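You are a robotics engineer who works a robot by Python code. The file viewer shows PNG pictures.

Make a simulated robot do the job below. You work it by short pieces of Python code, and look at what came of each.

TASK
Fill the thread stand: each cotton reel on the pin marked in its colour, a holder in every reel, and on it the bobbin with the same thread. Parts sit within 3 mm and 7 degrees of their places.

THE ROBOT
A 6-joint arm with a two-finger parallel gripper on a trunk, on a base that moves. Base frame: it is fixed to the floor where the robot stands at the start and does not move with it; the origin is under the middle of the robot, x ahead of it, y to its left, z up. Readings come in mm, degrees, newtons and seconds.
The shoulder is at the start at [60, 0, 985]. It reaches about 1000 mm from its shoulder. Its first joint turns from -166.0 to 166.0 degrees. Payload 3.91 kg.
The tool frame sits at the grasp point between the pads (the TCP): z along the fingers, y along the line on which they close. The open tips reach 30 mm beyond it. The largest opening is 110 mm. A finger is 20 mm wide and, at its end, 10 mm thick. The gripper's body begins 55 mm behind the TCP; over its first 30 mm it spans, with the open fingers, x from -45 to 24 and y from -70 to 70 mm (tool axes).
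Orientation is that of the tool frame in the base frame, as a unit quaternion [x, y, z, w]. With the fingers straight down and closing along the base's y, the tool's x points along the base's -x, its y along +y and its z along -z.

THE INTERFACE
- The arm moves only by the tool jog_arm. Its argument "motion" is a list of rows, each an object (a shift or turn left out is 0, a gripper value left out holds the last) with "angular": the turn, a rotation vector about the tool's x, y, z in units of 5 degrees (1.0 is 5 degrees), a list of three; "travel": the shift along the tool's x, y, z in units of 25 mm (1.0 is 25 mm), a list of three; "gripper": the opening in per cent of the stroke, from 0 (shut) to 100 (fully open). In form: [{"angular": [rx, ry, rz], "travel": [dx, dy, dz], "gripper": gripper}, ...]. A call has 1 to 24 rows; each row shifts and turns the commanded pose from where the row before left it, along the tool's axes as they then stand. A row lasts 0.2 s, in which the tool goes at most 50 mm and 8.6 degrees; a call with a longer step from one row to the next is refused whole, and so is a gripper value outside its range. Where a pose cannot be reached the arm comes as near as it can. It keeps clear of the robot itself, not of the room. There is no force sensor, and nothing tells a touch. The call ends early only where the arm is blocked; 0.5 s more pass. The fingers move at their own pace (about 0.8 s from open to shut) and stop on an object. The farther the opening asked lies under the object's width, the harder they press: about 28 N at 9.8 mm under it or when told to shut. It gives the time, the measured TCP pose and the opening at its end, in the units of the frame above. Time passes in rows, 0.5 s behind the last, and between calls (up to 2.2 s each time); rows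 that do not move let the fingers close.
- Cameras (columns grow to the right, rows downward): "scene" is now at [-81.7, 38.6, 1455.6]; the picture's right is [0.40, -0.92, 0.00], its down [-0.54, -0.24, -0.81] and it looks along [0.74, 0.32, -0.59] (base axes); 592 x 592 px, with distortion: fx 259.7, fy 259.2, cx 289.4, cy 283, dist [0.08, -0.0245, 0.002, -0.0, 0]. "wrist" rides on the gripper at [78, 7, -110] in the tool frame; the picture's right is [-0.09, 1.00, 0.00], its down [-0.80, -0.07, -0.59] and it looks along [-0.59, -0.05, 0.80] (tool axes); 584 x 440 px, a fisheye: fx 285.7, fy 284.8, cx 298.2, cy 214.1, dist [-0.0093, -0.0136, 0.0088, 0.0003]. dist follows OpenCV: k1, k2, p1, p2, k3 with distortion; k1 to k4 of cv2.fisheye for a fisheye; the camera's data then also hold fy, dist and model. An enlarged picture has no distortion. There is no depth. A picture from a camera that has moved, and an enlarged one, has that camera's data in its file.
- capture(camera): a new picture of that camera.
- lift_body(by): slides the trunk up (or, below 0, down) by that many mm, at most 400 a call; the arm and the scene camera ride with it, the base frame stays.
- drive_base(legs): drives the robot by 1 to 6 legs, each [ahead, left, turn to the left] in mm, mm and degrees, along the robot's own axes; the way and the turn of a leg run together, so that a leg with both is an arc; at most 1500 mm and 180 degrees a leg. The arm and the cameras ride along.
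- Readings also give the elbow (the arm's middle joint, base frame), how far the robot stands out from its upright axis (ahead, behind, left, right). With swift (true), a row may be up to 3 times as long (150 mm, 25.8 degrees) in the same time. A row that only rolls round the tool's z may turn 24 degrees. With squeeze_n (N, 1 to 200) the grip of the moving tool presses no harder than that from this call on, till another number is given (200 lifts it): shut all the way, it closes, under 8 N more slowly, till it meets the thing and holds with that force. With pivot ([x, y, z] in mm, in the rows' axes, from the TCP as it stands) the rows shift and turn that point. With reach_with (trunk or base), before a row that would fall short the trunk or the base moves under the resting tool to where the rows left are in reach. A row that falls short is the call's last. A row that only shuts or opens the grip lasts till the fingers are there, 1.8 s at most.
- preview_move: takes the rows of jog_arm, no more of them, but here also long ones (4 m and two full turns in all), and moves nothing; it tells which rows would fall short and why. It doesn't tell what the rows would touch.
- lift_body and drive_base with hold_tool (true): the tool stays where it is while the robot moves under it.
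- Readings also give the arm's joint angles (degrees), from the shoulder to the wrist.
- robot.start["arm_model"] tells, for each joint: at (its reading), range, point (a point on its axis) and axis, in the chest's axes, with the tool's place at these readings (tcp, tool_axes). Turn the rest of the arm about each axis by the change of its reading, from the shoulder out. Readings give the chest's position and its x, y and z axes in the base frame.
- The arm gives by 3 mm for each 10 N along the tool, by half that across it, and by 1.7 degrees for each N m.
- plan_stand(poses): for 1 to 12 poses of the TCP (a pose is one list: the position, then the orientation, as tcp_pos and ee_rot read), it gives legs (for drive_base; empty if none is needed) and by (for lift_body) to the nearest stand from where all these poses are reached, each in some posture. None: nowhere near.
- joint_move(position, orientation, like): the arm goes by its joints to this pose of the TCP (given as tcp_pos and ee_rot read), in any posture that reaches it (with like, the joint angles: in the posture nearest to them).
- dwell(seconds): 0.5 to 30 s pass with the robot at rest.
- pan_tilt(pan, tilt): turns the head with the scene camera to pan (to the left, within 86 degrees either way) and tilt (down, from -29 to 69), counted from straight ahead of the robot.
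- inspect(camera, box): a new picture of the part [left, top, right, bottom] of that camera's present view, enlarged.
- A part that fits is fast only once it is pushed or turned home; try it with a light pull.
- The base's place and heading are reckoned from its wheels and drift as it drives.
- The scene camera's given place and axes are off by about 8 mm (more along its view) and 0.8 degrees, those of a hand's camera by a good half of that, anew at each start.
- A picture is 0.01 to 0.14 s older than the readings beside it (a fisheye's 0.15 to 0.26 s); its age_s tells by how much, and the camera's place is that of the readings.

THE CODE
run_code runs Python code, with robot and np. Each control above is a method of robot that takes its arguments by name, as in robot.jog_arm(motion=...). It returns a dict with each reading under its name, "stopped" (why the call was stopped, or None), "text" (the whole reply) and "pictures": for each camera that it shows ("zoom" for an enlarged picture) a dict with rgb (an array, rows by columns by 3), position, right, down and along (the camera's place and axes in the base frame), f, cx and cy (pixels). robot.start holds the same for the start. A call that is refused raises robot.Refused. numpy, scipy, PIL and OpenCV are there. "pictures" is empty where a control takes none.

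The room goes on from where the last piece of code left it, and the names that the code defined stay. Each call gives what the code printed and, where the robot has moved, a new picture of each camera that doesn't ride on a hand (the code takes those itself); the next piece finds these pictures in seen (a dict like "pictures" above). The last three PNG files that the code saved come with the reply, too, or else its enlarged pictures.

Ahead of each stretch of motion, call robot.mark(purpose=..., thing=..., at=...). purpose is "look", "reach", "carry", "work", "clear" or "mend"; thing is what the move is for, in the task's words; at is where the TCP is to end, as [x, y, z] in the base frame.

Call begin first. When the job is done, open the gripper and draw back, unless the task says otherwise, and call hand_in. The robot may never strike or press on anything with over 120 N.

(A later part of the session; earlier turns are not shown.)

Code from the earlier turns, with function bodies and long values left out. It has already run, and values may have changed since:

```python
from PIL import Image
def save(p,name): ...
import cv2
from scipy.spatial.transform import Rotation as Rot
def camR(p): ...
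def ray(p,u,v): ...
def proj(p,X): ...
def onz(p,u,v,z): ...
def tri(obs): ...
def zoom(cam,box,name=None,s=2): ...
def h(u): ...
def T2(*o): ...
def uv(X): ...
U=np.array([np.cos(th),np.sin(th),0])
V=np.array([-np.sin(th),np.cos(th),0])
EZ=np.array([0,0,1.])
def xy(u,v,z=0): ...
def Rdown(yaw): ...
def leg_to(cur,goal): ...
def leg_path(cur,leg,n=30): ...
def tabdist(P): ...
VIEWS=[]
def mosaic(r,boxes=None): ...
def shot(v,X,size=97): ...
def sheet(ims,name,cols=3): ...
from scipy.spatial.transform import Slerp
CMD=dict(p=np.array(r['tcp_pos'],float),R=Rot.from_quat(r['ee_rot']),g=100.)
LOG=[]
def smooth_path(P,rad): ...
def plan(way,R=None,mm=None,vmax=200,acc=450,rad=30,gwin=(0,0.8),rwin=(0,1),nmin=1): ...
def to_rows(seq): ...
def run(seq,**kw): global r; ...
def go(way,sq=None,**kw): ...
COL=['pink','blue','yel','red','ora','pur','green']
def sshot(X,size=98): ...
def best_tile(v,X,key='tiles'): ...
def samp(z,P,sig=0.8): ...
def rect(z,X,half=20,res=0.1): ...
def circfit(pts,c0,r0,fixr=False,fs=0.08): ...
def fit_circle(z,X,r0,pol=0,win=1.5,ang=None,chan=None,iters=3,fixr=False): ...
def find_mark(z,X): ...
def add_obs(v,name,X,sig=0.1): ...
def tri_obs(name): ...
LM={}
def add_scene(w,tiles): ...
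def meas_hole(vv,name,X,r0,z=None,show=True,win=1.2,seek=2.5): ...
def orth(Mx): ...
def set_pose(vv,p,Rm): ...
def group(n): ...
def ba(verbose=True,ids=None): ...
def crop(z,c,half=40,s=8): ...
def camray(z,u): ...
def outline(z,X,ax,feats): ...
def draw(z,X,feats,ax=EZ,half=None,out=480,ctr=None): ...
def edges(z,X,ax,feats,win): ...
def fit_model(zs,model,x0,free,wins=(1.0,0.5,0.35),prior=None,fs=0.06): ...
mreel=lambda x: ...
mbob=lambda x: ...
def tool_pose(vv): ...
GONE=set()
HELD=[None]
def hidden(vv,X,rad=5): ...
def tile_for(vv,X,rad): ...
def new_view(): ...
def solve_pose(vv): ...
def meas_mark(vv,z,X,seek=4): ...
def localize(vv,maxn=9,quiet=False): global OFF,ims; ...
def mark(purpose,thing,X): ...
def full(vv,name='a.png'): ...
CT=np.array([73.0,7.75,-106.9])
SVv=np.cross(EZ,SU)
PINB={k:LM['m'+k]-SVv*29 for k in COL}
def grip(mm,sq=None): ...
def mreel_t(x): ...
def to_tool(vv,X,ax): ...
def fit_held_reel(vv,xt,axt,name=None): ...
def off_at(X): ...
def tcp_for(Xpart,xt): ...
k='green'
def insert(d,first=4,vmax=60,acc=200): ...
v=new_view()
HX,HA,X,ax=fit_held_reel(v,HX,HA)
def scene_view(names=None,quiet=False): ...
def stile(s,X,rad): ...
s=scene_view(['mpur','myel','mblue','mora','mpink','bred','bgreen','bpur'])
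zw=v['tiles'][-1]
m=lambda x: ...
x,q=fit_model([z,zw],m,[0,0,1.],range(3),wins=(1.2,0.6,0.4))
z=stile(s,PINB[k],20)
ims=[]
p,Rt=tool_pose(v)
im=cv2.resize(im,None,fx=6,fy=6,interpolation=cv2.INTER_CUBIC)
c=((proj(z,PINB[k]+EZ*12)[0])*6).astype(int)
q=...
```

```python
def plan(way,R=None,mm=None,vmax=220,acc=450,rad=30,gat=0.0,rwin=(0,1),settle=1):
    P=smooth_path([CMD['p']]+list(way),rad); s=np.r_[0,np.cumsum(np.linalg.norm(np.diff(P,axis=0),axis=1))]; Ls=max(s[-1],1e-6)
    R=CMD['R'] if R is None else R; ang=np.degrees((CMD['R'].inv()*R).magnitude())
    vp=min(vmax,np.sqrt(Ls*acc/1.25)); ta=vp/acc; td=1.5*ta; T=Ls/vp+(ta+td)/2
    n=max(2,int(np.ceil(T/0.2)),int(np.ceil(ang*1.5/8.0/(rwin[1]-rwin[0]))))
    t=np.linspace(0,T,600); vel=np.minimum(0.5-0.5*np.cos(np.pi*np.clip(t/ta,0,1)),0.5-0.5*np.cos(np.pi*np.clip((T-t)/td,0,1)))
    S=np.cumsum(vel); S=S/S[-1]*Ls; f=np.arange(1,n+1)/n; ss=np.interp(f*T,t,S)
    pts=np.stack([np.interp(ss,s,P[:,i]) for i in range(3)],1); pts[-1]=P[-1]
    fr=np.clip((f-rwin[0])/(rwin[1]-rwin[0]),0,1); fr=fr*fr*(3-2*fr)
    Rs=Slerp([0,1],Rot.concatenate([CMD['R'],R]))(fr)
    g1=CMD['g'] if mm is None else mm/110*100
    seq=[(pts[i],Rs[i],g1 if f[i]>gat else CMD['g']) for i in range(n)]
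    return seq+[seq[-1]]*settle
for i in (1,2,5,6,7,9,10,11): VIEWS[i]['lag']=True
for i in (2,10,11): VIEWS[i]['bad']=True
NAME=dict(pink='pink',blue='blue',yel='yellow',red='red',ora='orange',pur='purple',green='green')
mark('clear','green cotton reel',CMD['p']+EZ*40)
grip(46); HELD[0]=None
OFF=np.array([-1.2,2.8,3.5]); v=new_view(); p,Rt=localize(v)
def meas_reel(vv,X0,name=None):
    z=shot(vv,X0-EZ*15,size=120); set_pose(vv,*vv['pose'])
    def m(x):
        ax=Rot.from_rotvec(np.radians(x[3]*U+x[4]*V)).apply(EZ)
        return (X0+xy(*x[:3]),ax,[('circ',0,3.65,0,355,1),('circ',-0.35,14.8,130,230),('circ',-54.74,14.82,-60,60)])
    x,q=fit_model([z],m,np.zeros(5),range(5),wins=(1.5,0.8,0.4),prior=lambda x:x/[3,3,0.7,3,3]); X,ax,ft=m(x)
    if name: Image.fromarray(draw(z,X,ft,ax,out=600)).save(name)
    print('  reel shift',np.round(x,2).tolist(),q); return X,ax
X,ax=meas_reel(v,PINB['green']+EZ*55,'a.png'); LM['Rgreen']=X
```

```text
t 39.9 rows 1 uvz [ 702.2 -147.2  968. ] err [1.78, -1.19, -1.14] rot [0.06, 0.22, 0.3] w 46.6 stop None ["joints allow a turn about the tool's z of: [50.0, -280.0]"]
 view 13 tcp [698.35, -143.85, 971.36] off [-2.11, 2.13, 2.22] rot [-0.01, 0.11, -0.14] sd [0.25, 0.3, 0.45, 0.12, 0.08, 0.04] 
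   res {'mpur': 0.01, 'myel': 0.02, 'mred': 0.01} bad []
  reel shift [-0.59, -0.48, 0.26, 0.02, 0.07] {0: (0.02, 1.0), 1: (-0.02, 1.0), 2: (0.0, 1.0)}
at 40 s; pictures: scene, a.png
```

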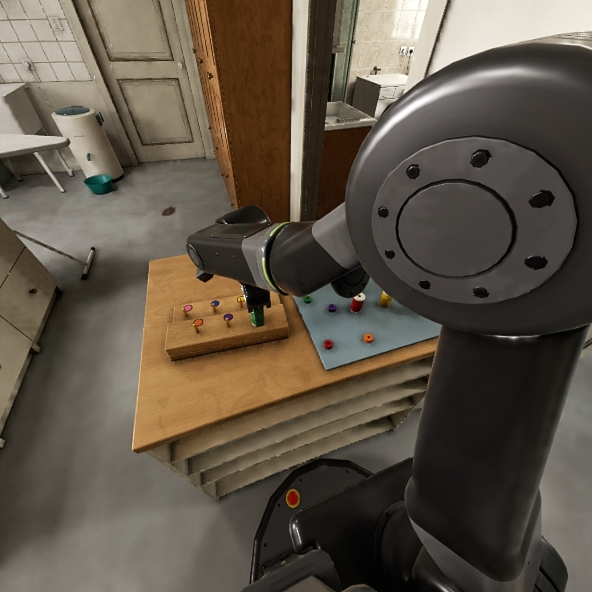

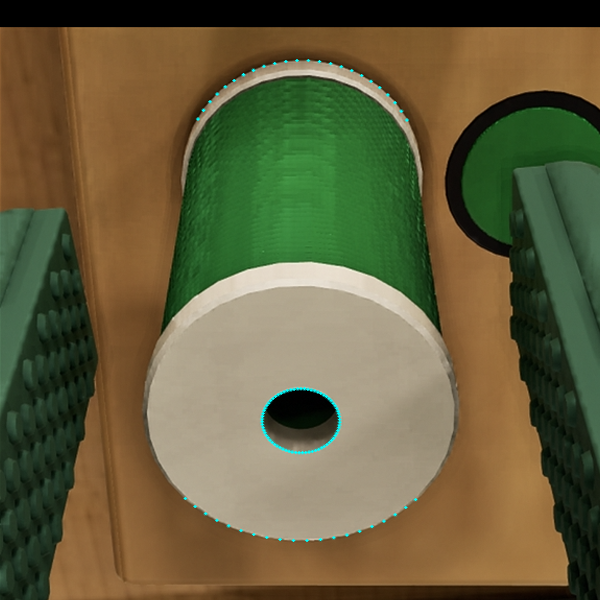

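```python
def off_at(X):
    L=[(tool_pose(vv)[0],tool_pose(vv)[0]-vv['cmd']['p'],0.15 if vv.get('lag') else 1) for vv in VIEWS if vv['kind']=='wrist' and 'cmd' in vv and 'pose' in vv and not vv.get('bad') and 'sd' in vv]
    P=np.array([a[0] for a in L]); O=np.array([a[1] for a in L]); w=np.array([a[2] for a in L])/(np.linalg.norm(P-X,axis=1)+25)**3
    return (O*w[:,None]).sum(0)/w.sum()
def look(quiet=False,**kw):
    global OFF,v,p,Rt
    OFF=off_at(CMD['p']+OFF); v=new_view(); p,Rt=localize(v,quiet=quiet,**kw); return p,Rt
TOPS={}  # name -> (xyz top, radius) of things on the stand
def obstacles(skip=()):
    o=[(LM[n],15 if n[0]=='r' else 10) for n in LM if n[0] in 'rb' and n not in GONE and n not in skip]
    o+=[(PINB[c]+EZ*35,3) for c in COL if c not in TOPS]+[(TOPS[c],15) for c in TOPS if c not in skip]
    o+=[(xy(855+55.8*i,-20,911),10) for i in range(7) if 'h%d'%i not in skip]
    return o
def clearance(seq,below,halfv,skip=()):
    """least gap between the hand's lowest box (below = mm under the TCP) and the things' tops along the rows"""
    P=np.array([CMD['p']]+[s_[0] for s_ in seq])+OFF; P=np.concatenate([np.linspace(P[i],P[i+1],8) for i in range(len(P)-1)]); best=(1e9,None)
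    for X,rad in obstacles(skip):
        d=P-X; du=np.maximum(abs(d@U)-15-rad,0); dv=np.maximum(abs(d@V)-halfv-rad,0); dz=np.maximum(d[:,2]-below,0); g=np.sqrt(du**2+dv**2+dz**2).min()
        if g<best[0]: best=(round(float(g),1),np.round(uv(X)).tolist())
    return best
def arc_to(goal,top,up=None,rad=(45,45),**kw):
    p0=CMD['p']; way=[]; rr=[]
    if top>p0[2]+1: way.append(np.r_[p0[:2],top]); rr.append(rad[0])
    if top>goal[2]+1: way.append(np.r_[goal[:2],top]); rr.append(rad[1])
    return plan(way+[goal],rad=rr if rr else 10,**kw)
def reach_reel(k,frm,top):
    X=LM['r'+k]; o=off_at(X); mark('reach',NAME[k]+' cotton reel',X+EZ*3-o)
    p0=CMD['p']; up=np.r_[p0[:2],top-o[2]]; goal=X+EZ*48-o
    mid=up+(goal-up)*0.75; mid[2]=up[2]
    seq=plan([up,mid,goal],rad=[28,80],mm=46,settle=2); print(' gap',clearance(seq,30,38,skip=[frm]))
    run(seq); look()
def grasp_reel(k):
    global HX,HA,X,ax
    d=LM['r'+k]+EZ*3-p; print(' down by',uv(d)); assert np.hypot(*d[:2])<4
    seq=plan([CMD['p']+d],vmax=110,acc=350,settle=1); run(seq+[(seq[-1][0],seq[-1][1],0)],squeeze_n=12)
    GONE.add('r'+k); look(); xt,axt=to_tool(v,LM['r'+k],EZ); xt[1]=0
    HX,HA,X,ax=fit_held_reel(v,xt,axt,'a.png'); HELD[0]=(15,HX[2],HX[2]+55)
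TOPS['green']=LM['Rgreen']
reach_reel('red','green',1018)
grasp_reel('red')
```

```text
gap (17.1, [969.0, -153.0, 927.0])
t 43.2 rows 13 uvz [ 973.3 -157.4  968.3] err [3.53, -2.1, -3.19] rot [0.03, 0.11, -0.03] w 46.6 stop None ["joints allow a turn about the tool's z of: [80.0, -250.0]"]
 view 14 tcp [968.87, -153.57, 973.48] off [-0.94, 1.69, 1.99] rot [0.02, -0.03, -0.16] sd [0.29, 0.31, 0.14, 0.09, 0.09, 0.03] 
   res {'rred': 0.01, 'bpur': 0.01, 'bora': 0.0} bad []
 down by [ -0.2   0.8 -43.9]
t 46.2 rows 6 uvz [ 970.7 -156.   925. ] err [1.0, -1.53, -2.61] rot [-0.22, 0.06, 0.08] w 29.4 stop None ["joints allow a turn about the tool's z of: [80.0, -250.0]"]
 view 15 tcp [967.24, -151.96, 929.95] off [-2.42, 2.49, 2.33] rot [-0.18, 0.13, -0.09] sd [0.39, 0.18, 0.24, 0.06, 0.14, 0.03] 
   res {'bpur': 0.02, 'byel': 0.01, 'bora': 0.01} bad []
  held: shift [-0.2, -0.0, 0.35, 0.02, 0.05] {0: (0.0, 1.0), 1: (-0.01, 1.0), 2: (-0.0, 1.0)} in tool [-1.28, -0.0, 3.0] tilt [0.05, -0.02]
at 46 s; pictures: scene, a.png
```

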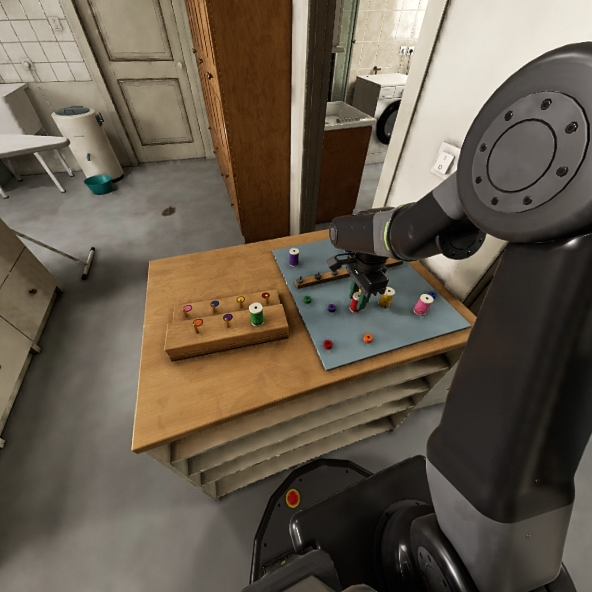

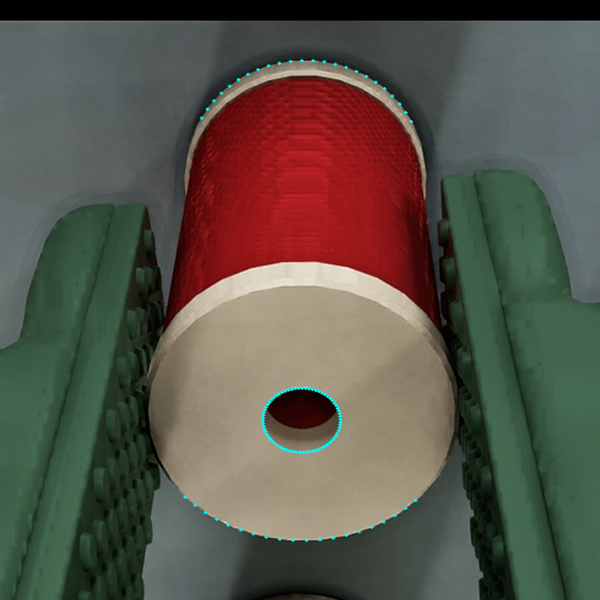

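```python
def carry_reel(k,clear_z,gap=5):
    global HX,HA,X,ax
    seat=tcp_for(PINB[k]+EZ*55,HX); hov=seat+EZ*(34.5+gap); o=off_at(hov)
    mark('carry',f'{NAME[k]} cotton reel to the {NAME[k]} pin',seat-o)
    top=clear_z+55+HX[2]-o[2]; p0=CMD['p']; g=hov-o
    seq=plan([np.r_[p0[:2],top],np.r_[g[:2],top],g],rad=[RUP,min(40,top-g[2])],settle=2); print(' gap',clearance(seq,55+HX[2],15,skip=[]),clearance(seq,30,30))
    return seq
def hover_reel(k):
    global HX,HA,X,ax
    look(); HX,HA,X,ax=fit_held_reel(v,HX,HA,'a.png'); print(' bottom minus pin',np.round(uv(X-ax*55-PINB[k]),2).tolist())
def mean_off():
    O=[tool_pose(vv)[0]-vv['cmd']['p'] for vv in VIEWS if vv['kind']=='wrist' and 'cmd' in vv and 'sd' in vv and not vv.get('bad') and not vv.get('lag') and np.linalg.norm(tool_pose(vv)[0]-p)<200]
    return np.mean(O,0)
def insert(d,first=3,vmax=70,acc=250,settle=2):
    p0=CMD['p']; return go([p0+np.r_[d[:2],-first],p0+d],vmax=vmax,acc=acc,rad=1.5,settle=settle)
def seat_reel(k):
    global HX,HA,X,ax
    d=PINB[k]-EZ*0.3-(X-ax*55); assert np.hypot(*d[:2])<4 and v['sd'][:3].max()<0.8
    d=d+(OFF-mean_off())*0.3
    insert(d); look(); HX,HA,X,ax=fit_held_reel(v,HX,HA,'b.png'); e=uv(X-ax*55-PINB[k]); print(' bottom minus pin',np.round(e,2).tolist()); return e
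def release_reel(k,mm):
    global X,ax
    mark('clear',NAME[k]+' cotton reel',CMD['p']+EZ*40)
    grip(mm); HELD[0]=None; look(); X,ax=meas_reel(v,PINB[k]+EZ*55,'c.png'); LM['R'+k]=X; TOPS[k]=X
RUP=45
seq=carry_reel('red',945); run(seq); hover_reel('red'); full(v,'b.png')
```

```text
gap (4.3, [742.0, -69.0, 921.0]) (22.3, [1002.0, -101.0, 883.0])
t 49.4 rows 13 uvz [744.9 -70.3 979.5] err [2.73, 0.5, -1.09] rot [-0.36, -0.01, 0.08] w 29.4 stop None ["joints allow a turn about the tool's z of: [60.0, -280.0]"]
 view 16 tcp [739.7, -67.73, 982.9] off [-2.44, 3.08, 2.3] rot [-0.3, -0.02, -0.07] sd [0.11, 0.16, 0.14, 0.04, 0.03, 0.01] 
   res {'mgreen': 0.01, 'myel': 0.06, 'mred': 0.04, 'bgreen': 0.06, 'bred': 0.05} bad []
  held: shift [-0.04, 0.04, 0.12, -0.02, 0.02] {0: (0.01, 1.0), 1: (-0.01, 0.9), 2: (-0.0, 1.0)} in tool [-1.24, 0.04, 2.87] tilt [-0.08, 0.12]
 bottom minus pin [-0.58, 0.7, 39.42]
at 49 s; pictures: scene, a.png, b.png
```

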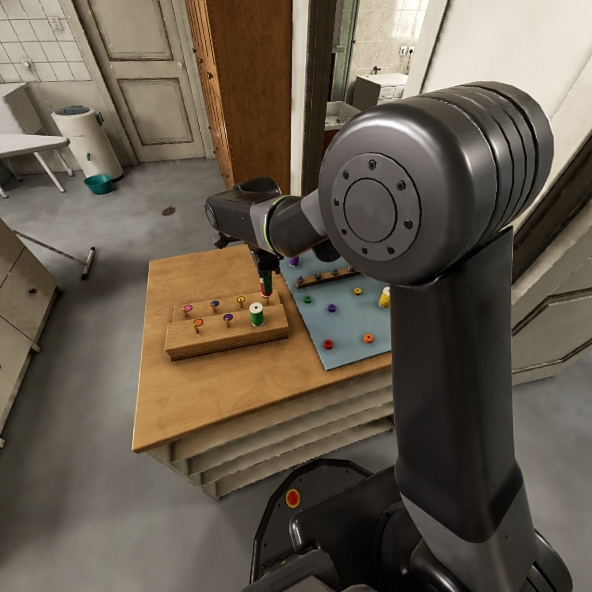

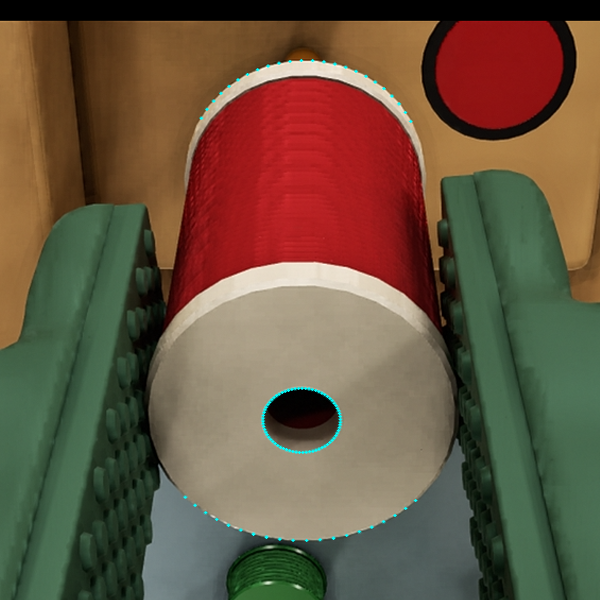

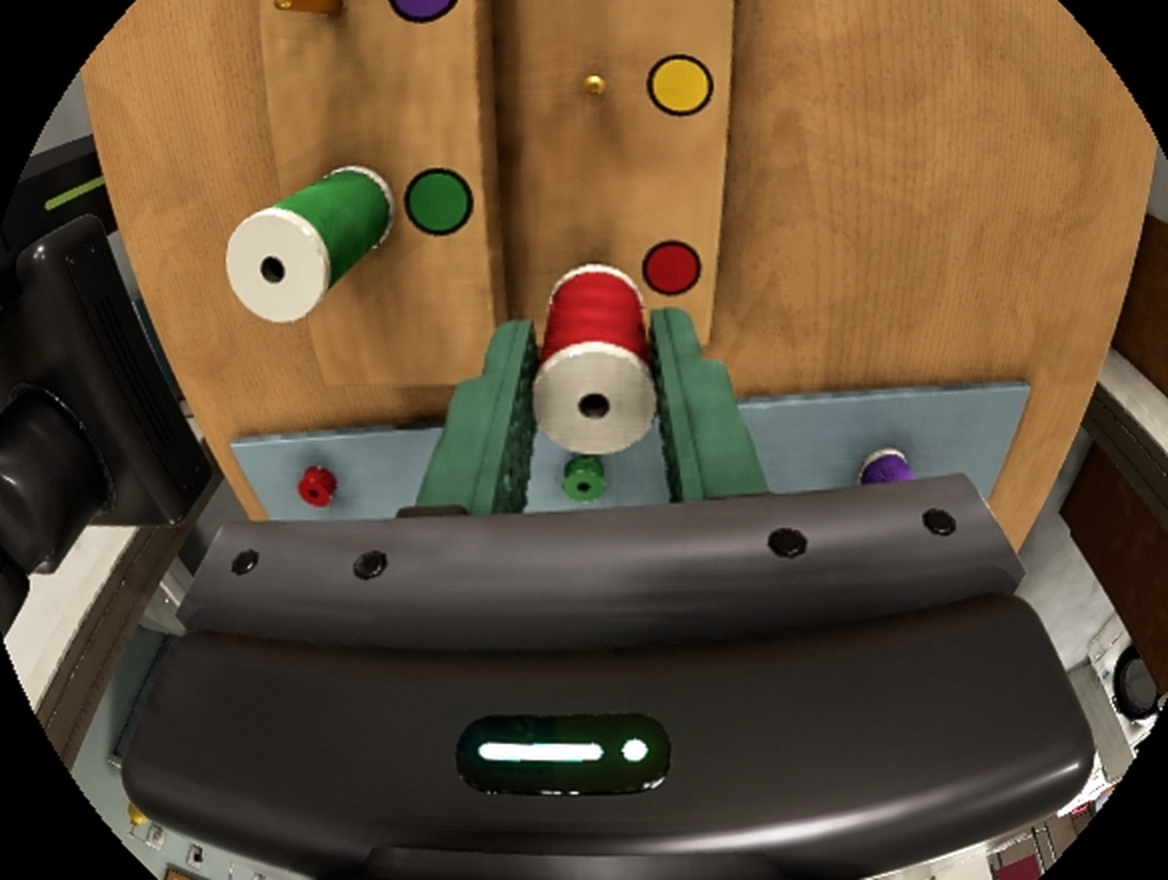

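```python
for a,b in [(481,100),(486,200),(492,300)]:
    Xe=onz(v['w'],a/2,b/2,915.6); print('step edge from pin line',(Xe-PINB['red'])@SVv)
for a,b in [(484,355),(460,382),(698,345),(722,362)]:
    d=Rt.T@ray(v['w'],a/2,b/2); print('finger',CT+d*(10-CT[0])/d[0])
e=seat_reel('red')
if abs(e[2])<1.2 and np.hypot(*e[:2])<1.5: release_reel('red',37)
```

```text
step edge from pin line -33.186788916470405
step edge from pin line -33.46283030538889
step edge from pin line -34.15033259369191
finger [ 10.  -25.7  12.2]
finger [ 10.  -29.3   0.4]
finger [10.  25.   8.4]
finger [10.  29.  -0.1]
t 50.9 rows 7 uvz [744.9 -71.6 940.1] err [2.32, -0.25, -0.7] rot [0.17, 0.19, 0.08] w 29.4 stop None ["joints allow a turn about the tool's z of: [60.0, -280.0]"]
 view 17 tcp [740.16, -68.33, 944.31] off [-2.38, 3.03, 3.51] rot [0.02, -0.02, -0.06] sd [0.41, 0.4, 0.13, 0.14, 0.14, 0.07] 
   res {'mgreen': 0.01, 'myel': 0.01} bad []
  held: shift [0.1, -0.02, -0.02, -0.11, 0.47] {0: (0.01, 1.0), 1: (-0.01, 0.95), 2: (0.0, 1.0)} in tool [-1.34, 0.01, 2.9] tilt [0.39, -0.09]
 bottom minus pin [-0.47, 0.29, 0.81]
t 52.4 rows 1 uvz [745.  -71.8 939.8] err [2.44, -0.44, -1.0] rot [-0.0, -0.0, 0.08] w 36.7 stop None ["joints allow a turn about the tool's z of: [60.0, -280.0]"]
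 view 18 tcp [740.42, -68.81, 943.79] off [-2.12, 2.56, 2.99] rot [0.0, -0.02, -0.06] sd [0.41, 0.39, 0.13, 0.14, 0.14, 0.06] 
   res {'mgreen': 0.0, 'myel': 0.0} bad []
  reel shift [-0.09, 0.37, 0.35, -0.02, -0.06] {0: (0.02, 1.0), 1: (-0.02, 1.0), 2: (-0.0, 1.0)}
at 52 s; pictures: scene, b.png, c.png
```

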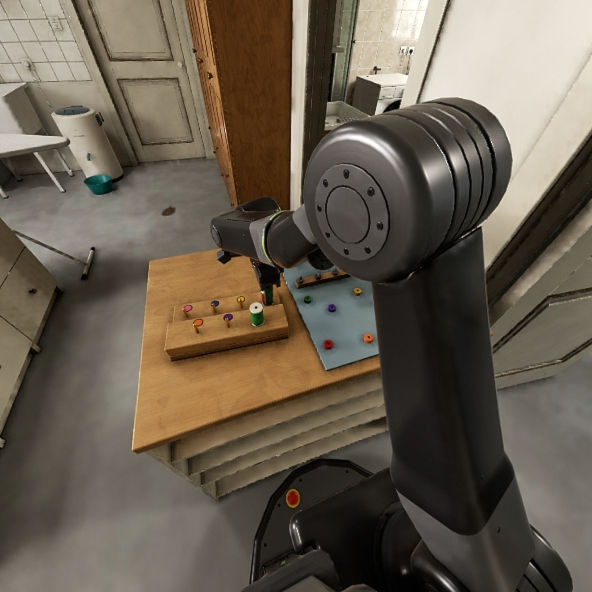

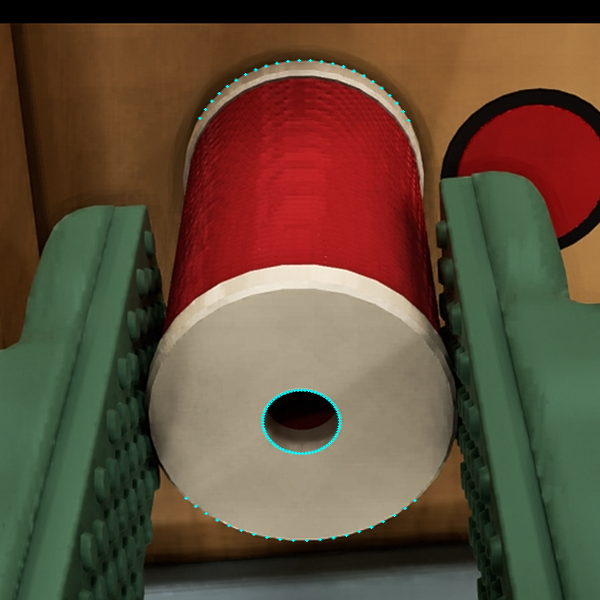

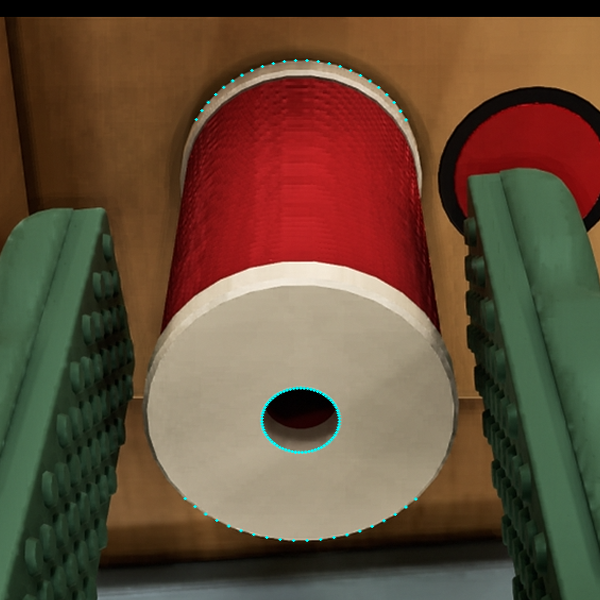

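```python
def reach_reel(k,frm,top,gz=7):
    X=LM['r'+k]; o=off_at(X); mark('reach',NAME[k]+' cotton reel',X+EZ*gz-o)
    p0=CMD['p']; up=np.r_[p0[:2],top-o[2]]; goal=X+EZ*45-o
    mid=up+(goal-up)*0.75; mid[2]=up[2]
    seq=plan([up,mid,goal],rad=[22,80],mm=46,settle=2,gat=0.25,vmax=235); g=clearance(seq,30,38,skip=[frm]); print(' gap',g); assert g[0]>8
    run(seq); look()
def grasp_reel(k,gz=7):
    global HX,HA,X,ax
    d=LM['r'+k]+EZ*gz-p+(OFF-mean_off())*0.3; print(' down by',uv(d)); assert np.hypot(*d[:2])<4
    seq=plan([CMD['p']+d],vmax=110,acc=350,settle=1); run(seq+[(seq[-1][0],seq[-1][1],0)],squeeze_n=12)
    GONE.add('r'+k); look(); xt,axt=to_tool(v,LM['r'+k],EZ); xt[1]=0
    HX,HA,X,ax=fit_held_reel(v,xt,axt,'a.png'); HELD[0]=(15,HX[2],HX[2]+55)
reach_reel('yel','red',992)
grasp_reel('yel')
zs_=zoom('scene',[330,150,510,330],'b.png')
```

```text
gap (15.6, [1053.0, -161.0, 927.0])
t 55.7 rows 14 uvz [1056.2 -165.2  967.6] err [1.73, -1.98, -1.64] rot [0.03, 0.11, 0.08] w 45.5 stop None ["joints allow a turn about the tool's z of: [90.0, -240.0]"]
 view 19 tcp [1052.56, -161.44, 970.8] off [-1.92, 1.78, 1.56] rot [-0.07, -0.01, -0.11] sd [0.27, 0.09, 0.08, 0.02, 0.08, 0.02] 
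   res {'ryel': 0.11, 'byel': 0.07, 'bora': 0.05, 'bpink': 0.13, 'rora': 0.1} bad []
 down by [  0.1   0.3 -37.4]
t 58.3 rows 6 uvz [1056.6 -163.7  929.6] err [2.0, -0.79, -2.24] rot [-0.19, 0.17, 0.08] w 29.3 stop None ["joints allow a turn about the tool's z of: [90.0, -240.0]"]
 view 20 tcp [1051.86, -160.4, 933.68] off [-2.74, 2.47, 1.84] rot [-0.06, 0.19, -0.15] sd [0.43, 0.21, 0.1, 0.06, 0.15, 0.02] 
   res {'byel': 0.08, 'bora': 0.03, 'bpink': 0.05} bad []
  held: shift [-0.54, 0.0, 0.9, -0.07, 0.08] {0: (0.01, 0.94), 1: (-0.01, 0.95), 2: (0.0, 1.0)} in tool [-0.4, 0.0, 6.18] tilt [0.08, 0.07]
at 58 s; pictures: scene, a.png, b.png
```

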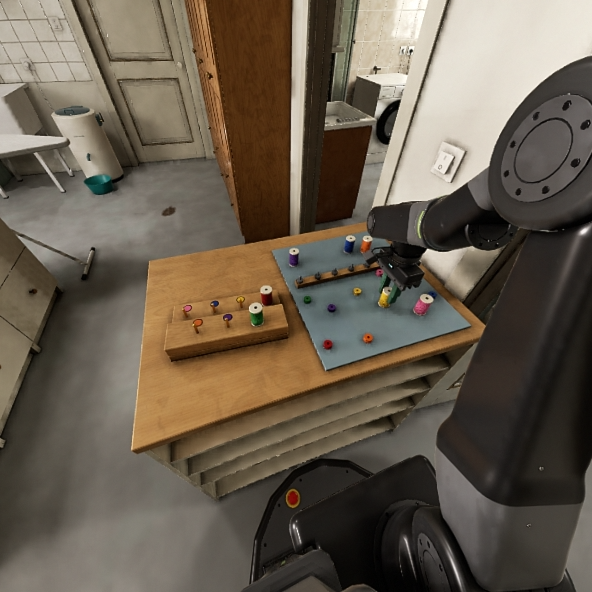

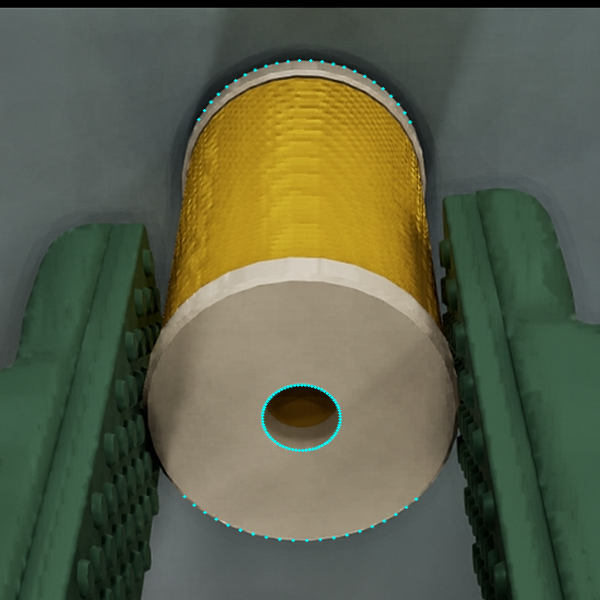

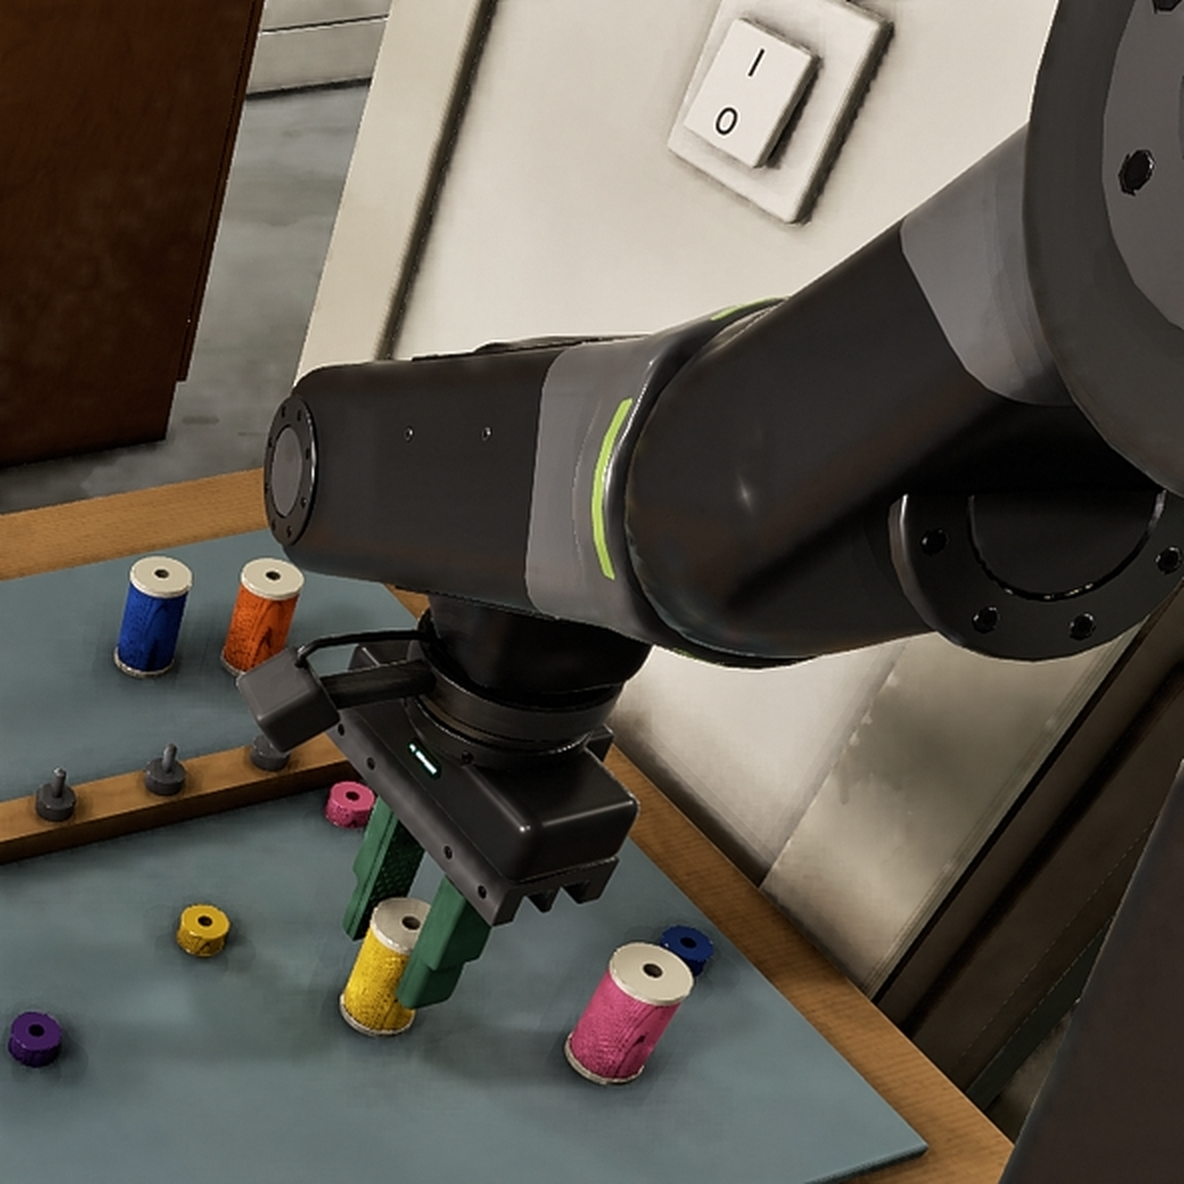

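```python
def place_reel(k,clear_z,mm):
    seq=carry_reel(k,clear_z); run(seq); hover_reel(k)
    e=seat_reel(k)
    if abs(e[2])<1.5 and np.hypot(*e[:2])<1.6: release_reel(k,mm); return True
    print('NOT RELEASED'); return False
def carry_reel(k,clear_z,gap=5):
    seat=tcp_for(PINB[k]+EZ*55,HX); hov=seat+EZ*(34.5+gap); o=off_at(hov)
    mark('carry',f'{NAME[k]} cotton reel to the {NAME[k]} pin',seat-o)
    top=clear_z+55+HX[2]-o[2]; p0=CMD['p']; g=hov-o
    seq=plan([np.r_[p0[:2],top],np.r_[g[:2],top],g],rad=[RUP,min(30,top-g[2])],settle=2,vmax=235)
    TOPS[k]=PINB[k]; g1,g2=clearance(seq,55+HX[2],15),clearance(seq,30,30); del TOPS[k]; print(' gap',g1,g2); assert g1[0]>8 and g2[0]>8
    return seq
place_reel('yel',957,38)
```

```text
gap (15.0, [741.0, -68.0, 941.0]) (26.5, [699.0, -143.0, 971.0])
t 62.2 rows 16 uvz [675.4 -65.5 982.9] err [1.64, -0.94, -0.6] rot [-0.16, 0.28, 0.08] w 29.3 stop None ["joints allow a turn about the tool's z of: [50.0, -280.0]"]
 view 21 tcp [671.07, -61.24, 986.83] off [-2.68, 3.33, 3.33] rot [0.01, 0.12, -0.1] sd [0.44, 0.42, 0.17, 0.12, 0.12, 0.04] 
   res {'mpur': 0.01, 'mblue': 0.03, 'myel': 0.03} bad []
  held: shift [0.01, -0.0, -0.0, -0.01, 0.03] {0: (0.0, 0.96), 1: (-0.01, 1.0), 2: (0.01, 1.0)} in tool [-0.41, 0.0, 6.18] tilt [0.04, 0.0]
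 bottom minus pin [-0.5, 0.57, 40.07]
t 63.7 rows 7 uvz [676.  -64.9 944.5] err [1.9, 0.13, 1.23] rot [-0.12, 0.39, 0.08] w 29.3 stop None ["joints allow a turn about the tool's z of: [50.0, -280.0]"]
 view 22 tcp [671.91, -61.94, 947.18] off [-2.24, 3.05, 3.91] rot [0.0, -0.01, 0.01] sd [0.42, 0.4, 0.13, 0.14, 0.14, 0.06] 
   res {'mpur': 0.0, 'mblue': 0.0} bad []
  held: shift [0.07, 0.0, -0.02, -0.02, 0.18] {0: (0.0, 0.99), 1: (-0.02, 1.0), 2: (0.0, 1.0)} in tool [-0.48, 0.0, 6.2] tilt [0.1, 0.03]
 bottom minus pin [0.37, -0.15, 0.41]
t 64.5 rows 1 uvz [675.7 -66.4 942.2] err [1.59, -1.46, -1.07] rot [-0.16, 0.28, 0.08] w 38.3 stop None ["joints allow a turn about the tool's z of: [50.0, -280.0]"]
 view 23 tcp [671.81, -62.33, 946.09] off [-2.34, 2.66, 2.82] rot [-0.0, -0.01, -0.04] sd [0.41, 0.4, 0.13, 0.14, 0.14, 0.06] 
   res {'mpur': 0.0, 'mblue': 0.0} bad []
  reel shift [0.21, -0.26, 0.31, 0.14, -0.18] {0: (0.0, 1.0), 1: (-0.02, 1.0), 2: (0.0, 1.0)}
at 65 s; pictures: scene, a.png, b.png, c.png
```

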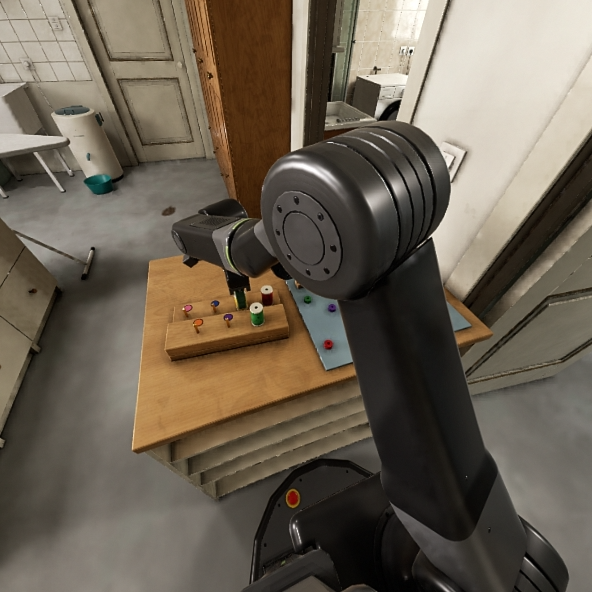

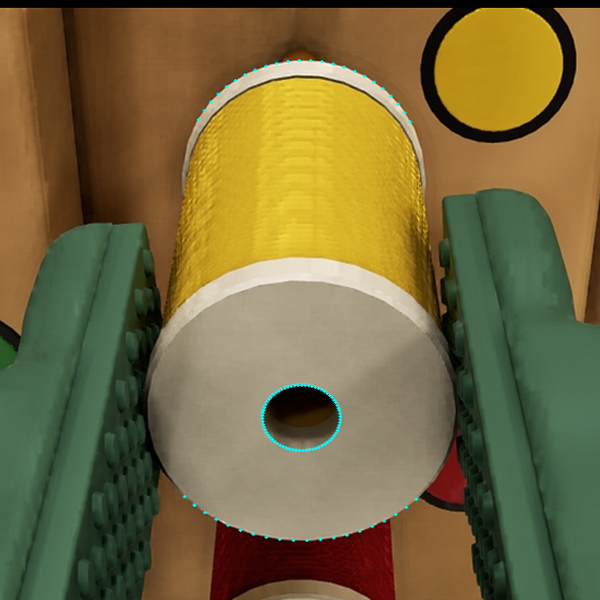

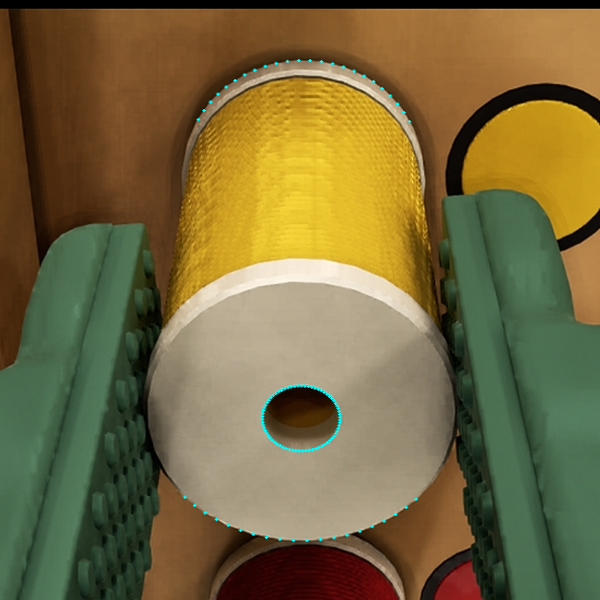

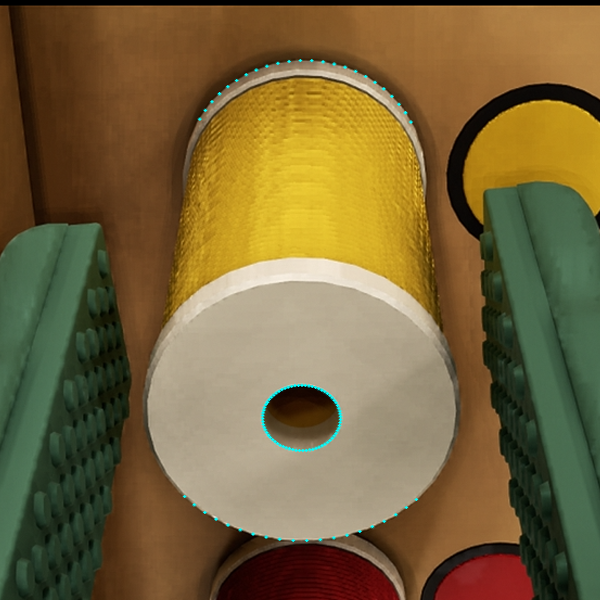

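```python
_run=run
def run(seq,**kw):
    t=robot.preview_move(motion=to_rows(seq))['text']
    assert t.startswith('every row is in reach'),t
    return _run(seq,**kw)
reach_reel('pur','yel',990)
grasp_reel('pur')
place_reel('pur',966,44)
```

```text
gap (14.9, [869.0, 77.0, 927.0])
t 67.0 rows 12 uvz [874.   73.9 967.8] err [2.8, -0.28, -0.94] rot [-0.27, 0.32, 0.08] w 46.1 stop None ["joints allow a turn about the tool's z of: [70.0, -260.0]"]
 view 24 tcp [869.71, 76.59, 972.22] off [-1.49, 2.37, 3.48] rot [-0.03, -0.01, -0.03] sd [0.23, 0.4, 0.32, 0.12, 0.06, 0.03] 
   res {'rpur': 0.0, 'bgreen': 0.01, 'bpur': 0.01} bad [('bora', np.float64(3.09), 0.65)]
 down by [ -0.3   0.2 -38.5]
t 69.8 rows 6 uvz [872.9  72.5 929.5] err [2.07, -1.9, -0.75] rot [-0.05, 0.25, 0.08] w 28.9 stop None ["joints allow a turn about the tool's z of: [70.0, -260.0]"]
 view 25 tcp [869.95, 76.08, 933.31] off [-0.91, 1.7, 3.06] rot [0.02, 0.02, 0.0] sd [0.26, 0.59, 0.79, 0.14, 0.11, 0.08] 
   res {'bgreen': 0.01, 'bpur': 0.01} bad []
  held: shift [-0.31, -0.0, 0.48, 0.03, 0.11] {0: (0.01, 0.83), 1: (-0.01, 0.85), 2: (0.0, 1.0)} in tool [1.0, 0.0, 6.22] tilt [0.11, -0.03]
 gap (6.9, [699.0, -143.0, 971.0]) (26.5, [699.0, -143.0, 971.0])
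Traceback (most recent call last):
  File "code38", line 9, in <module>
    place_reel('pur',966,44)
    ~~~~~~~~~~^^^^^^^^^^^^^^
  File "code37", line 3, in place_reel
    seq=carry_reel(k,clear_z); run(seq); hover_reel(k)
  File "code37", line 12, in carry_reel
    TOPS[k]=PINB[k]; g1,g2=clearance(seq,55+HX[2],15),clearance(seq,30,30); del TOPS[k]; print(' gap',g1,g2); assert g1[0]>8 and g2[0]>8
                                                                                                                     ^^^^^^^^^^^^^^^^^^^
AssertionError
at 70 s; pictures: scene, a.png
```

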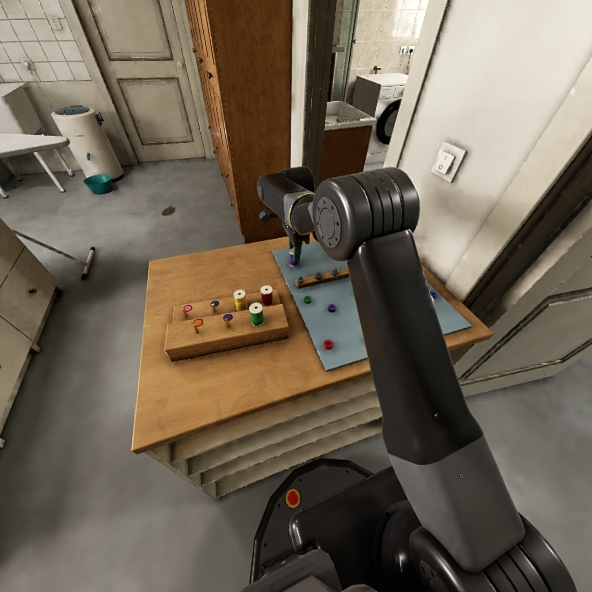

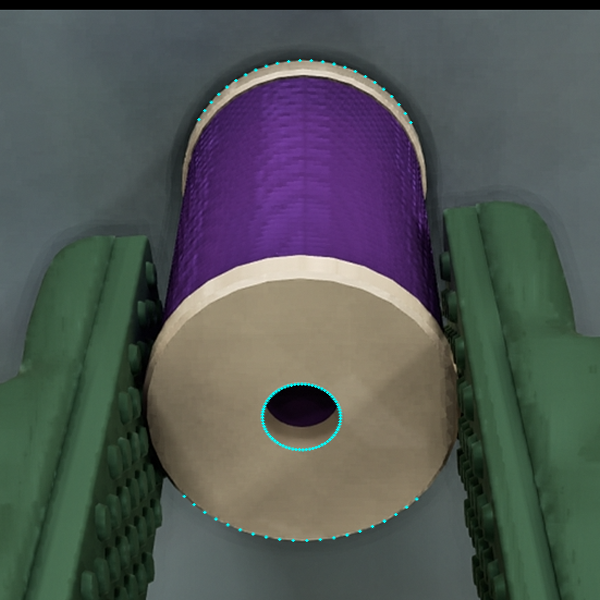

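```python
place_reel('pur',984,44)
```

```text
gap (15.0, [699.0, -143.0, 971.0]) (39.9, [699.0, -143.0, 971.0])
t 72.8 rows 15 uvz [ 635.  -139.3 1012.4] err [2.1, -0.46, -0.91] rot [-0.05, 0.25, 0.08] w 28.9 stop None ["joints allow a turn about the tool's z of: [50.0, -290.0]"]
 view 26 tcp [631.23, -135.93, 1015.5] off [-1.66, 2.89, 2.19] rot [-0.09, 0.08, -0.13] sd [0.21, 0.21, 0.22, 0.06, 0.05, 0.02] 
   res {'mora': 0.04, 'mpur': 0.01, 'mblue': 0.05, 'myel': 0.05, 'mred': 0.03} bad []
  held: shift [-0.04, 0.01, 0.05, -0.01, -0.0] {0: (0.01, 1.0), 1: (-0.02, 0.9), 2: (0.01, 1.0)} in tool [1.04, 0.01, 6.17] tilt [0.17, 0.09]
 bottom minus pin [0.36, 0.03, 38.77]
t 74.4 rows 7 uvz [ 633.6 -140.7  973.6] err [0.91, -1.83, -0.43] rot [-0.05, 0.25, 0.08] w 28.9 stop None ["joints allow a turn about the tool's z of: [50.0, -290.0]"]
 view 27 tcp [630.68, -136.14, 977.91] off [-2.03, 2.7, 3.89] rot [0.01, 0.01, -0.11] sd [0.26, 0.32, 0.43, 0.12, 0.08, 0.04] 
   res {'mora': 0.0, 'mblue': 0.01, 'myel': 0.01} bad []
  held: shift [0.0, -0.0, -0.01, 0.02, -0.02] {0: (0.01, 1.0), 1: (-0.02, 0.9), 2: (0.01, 1.0)} in tool [1.04, 0.0, 6.18] tilt [0.08, -0.03]
 bottom minus pin [-0.09, -0.06, 1.18]
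t 75.2 rows 1 uvz [ 633.9 -140.4  973.9] err [1.22, -1.55, -0.13] rot [-0.19, 0.17, 0.08] w 44.0 stop None ["joints allow a turn about the tool's z of: [50.0, -290.0]"]
 view 28 tcp [630.64, -136.18, 977.42] off [-2.07, 2.66, 3.4] rot [-0.03, 0.01, -0.12] sd [0.26, 0.32, 0.43, 0.12, 0.08, 0.04] 
   res {'mora': 0.01, 'mblue': 0.0, 'myel': 0.01} bad []
  reel shift [-0.31, -0.69, -0.08, 0.05, -0.09] {0: (0.01, 1.0), 1: (-0.01, 0.95), 2: (0.0, 1.0)}
at 75 s; pictures: scene, a.png, b.png, c.png
```

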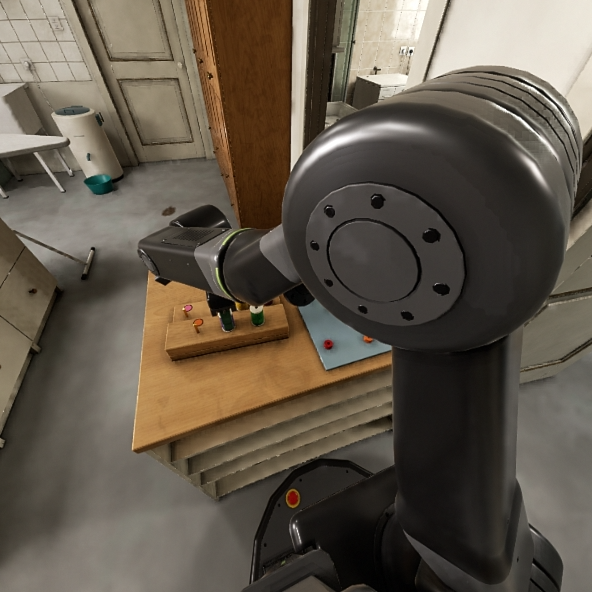

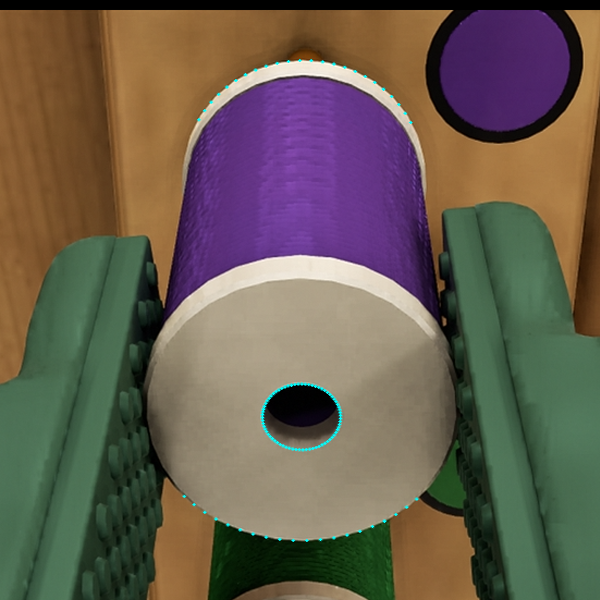

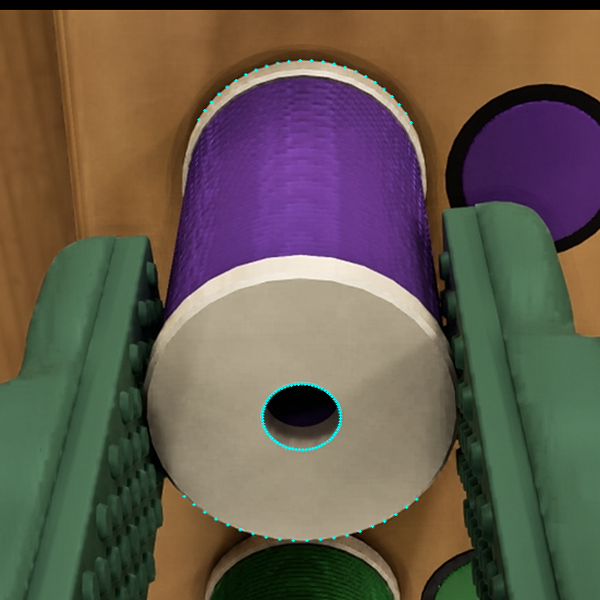

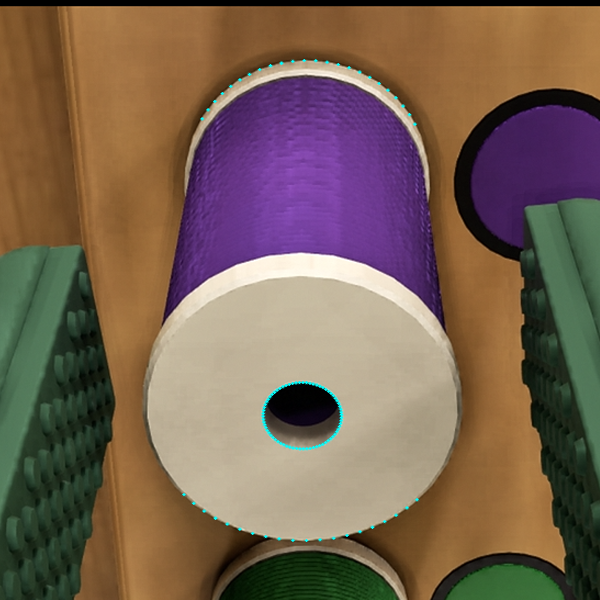

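```python
reach_reel('blue','pur',1018)
vB=v; full(v,'b.png')
HP={i:xy(855+55.8*i,-21,896) for i in range(7)}
zz=[tile_for(v,HP[i],18) for i in (3,4,5) if not hidden(v,HP[i],9)]
sheet([z['rgb'] for z in zz],'c.png')
```

```text
gap (15.6, [1069.0, 82.0, 927.0])
t 79.3 rows 17 uvz [1071.7   77.9  969. ] err [1.15, -2.13, 0.15] rot [-0.23, 0.43, 0.08] w 46.2 stop None ["joints allow a turn about the tool's z of: [90.0, -250.0]"]
 view 29 tcp [1069.5, 81.08, 971.81] off [-1.01, 1.05, 2.95] rot [-0.11, 0.0, 0.03] sd [0.37, 0.48, 0.27, 0.11, 0.08, 0.05] 
   res {'rora': 0.02, 'bpink': 0.03, 'rpink': 0.01} bad [('rblue', np.float64(3.64), 0.69), ('byel', np.float64(3.06), 0.64)]
at 79 s; pictures: scene, b.png, c.png
```

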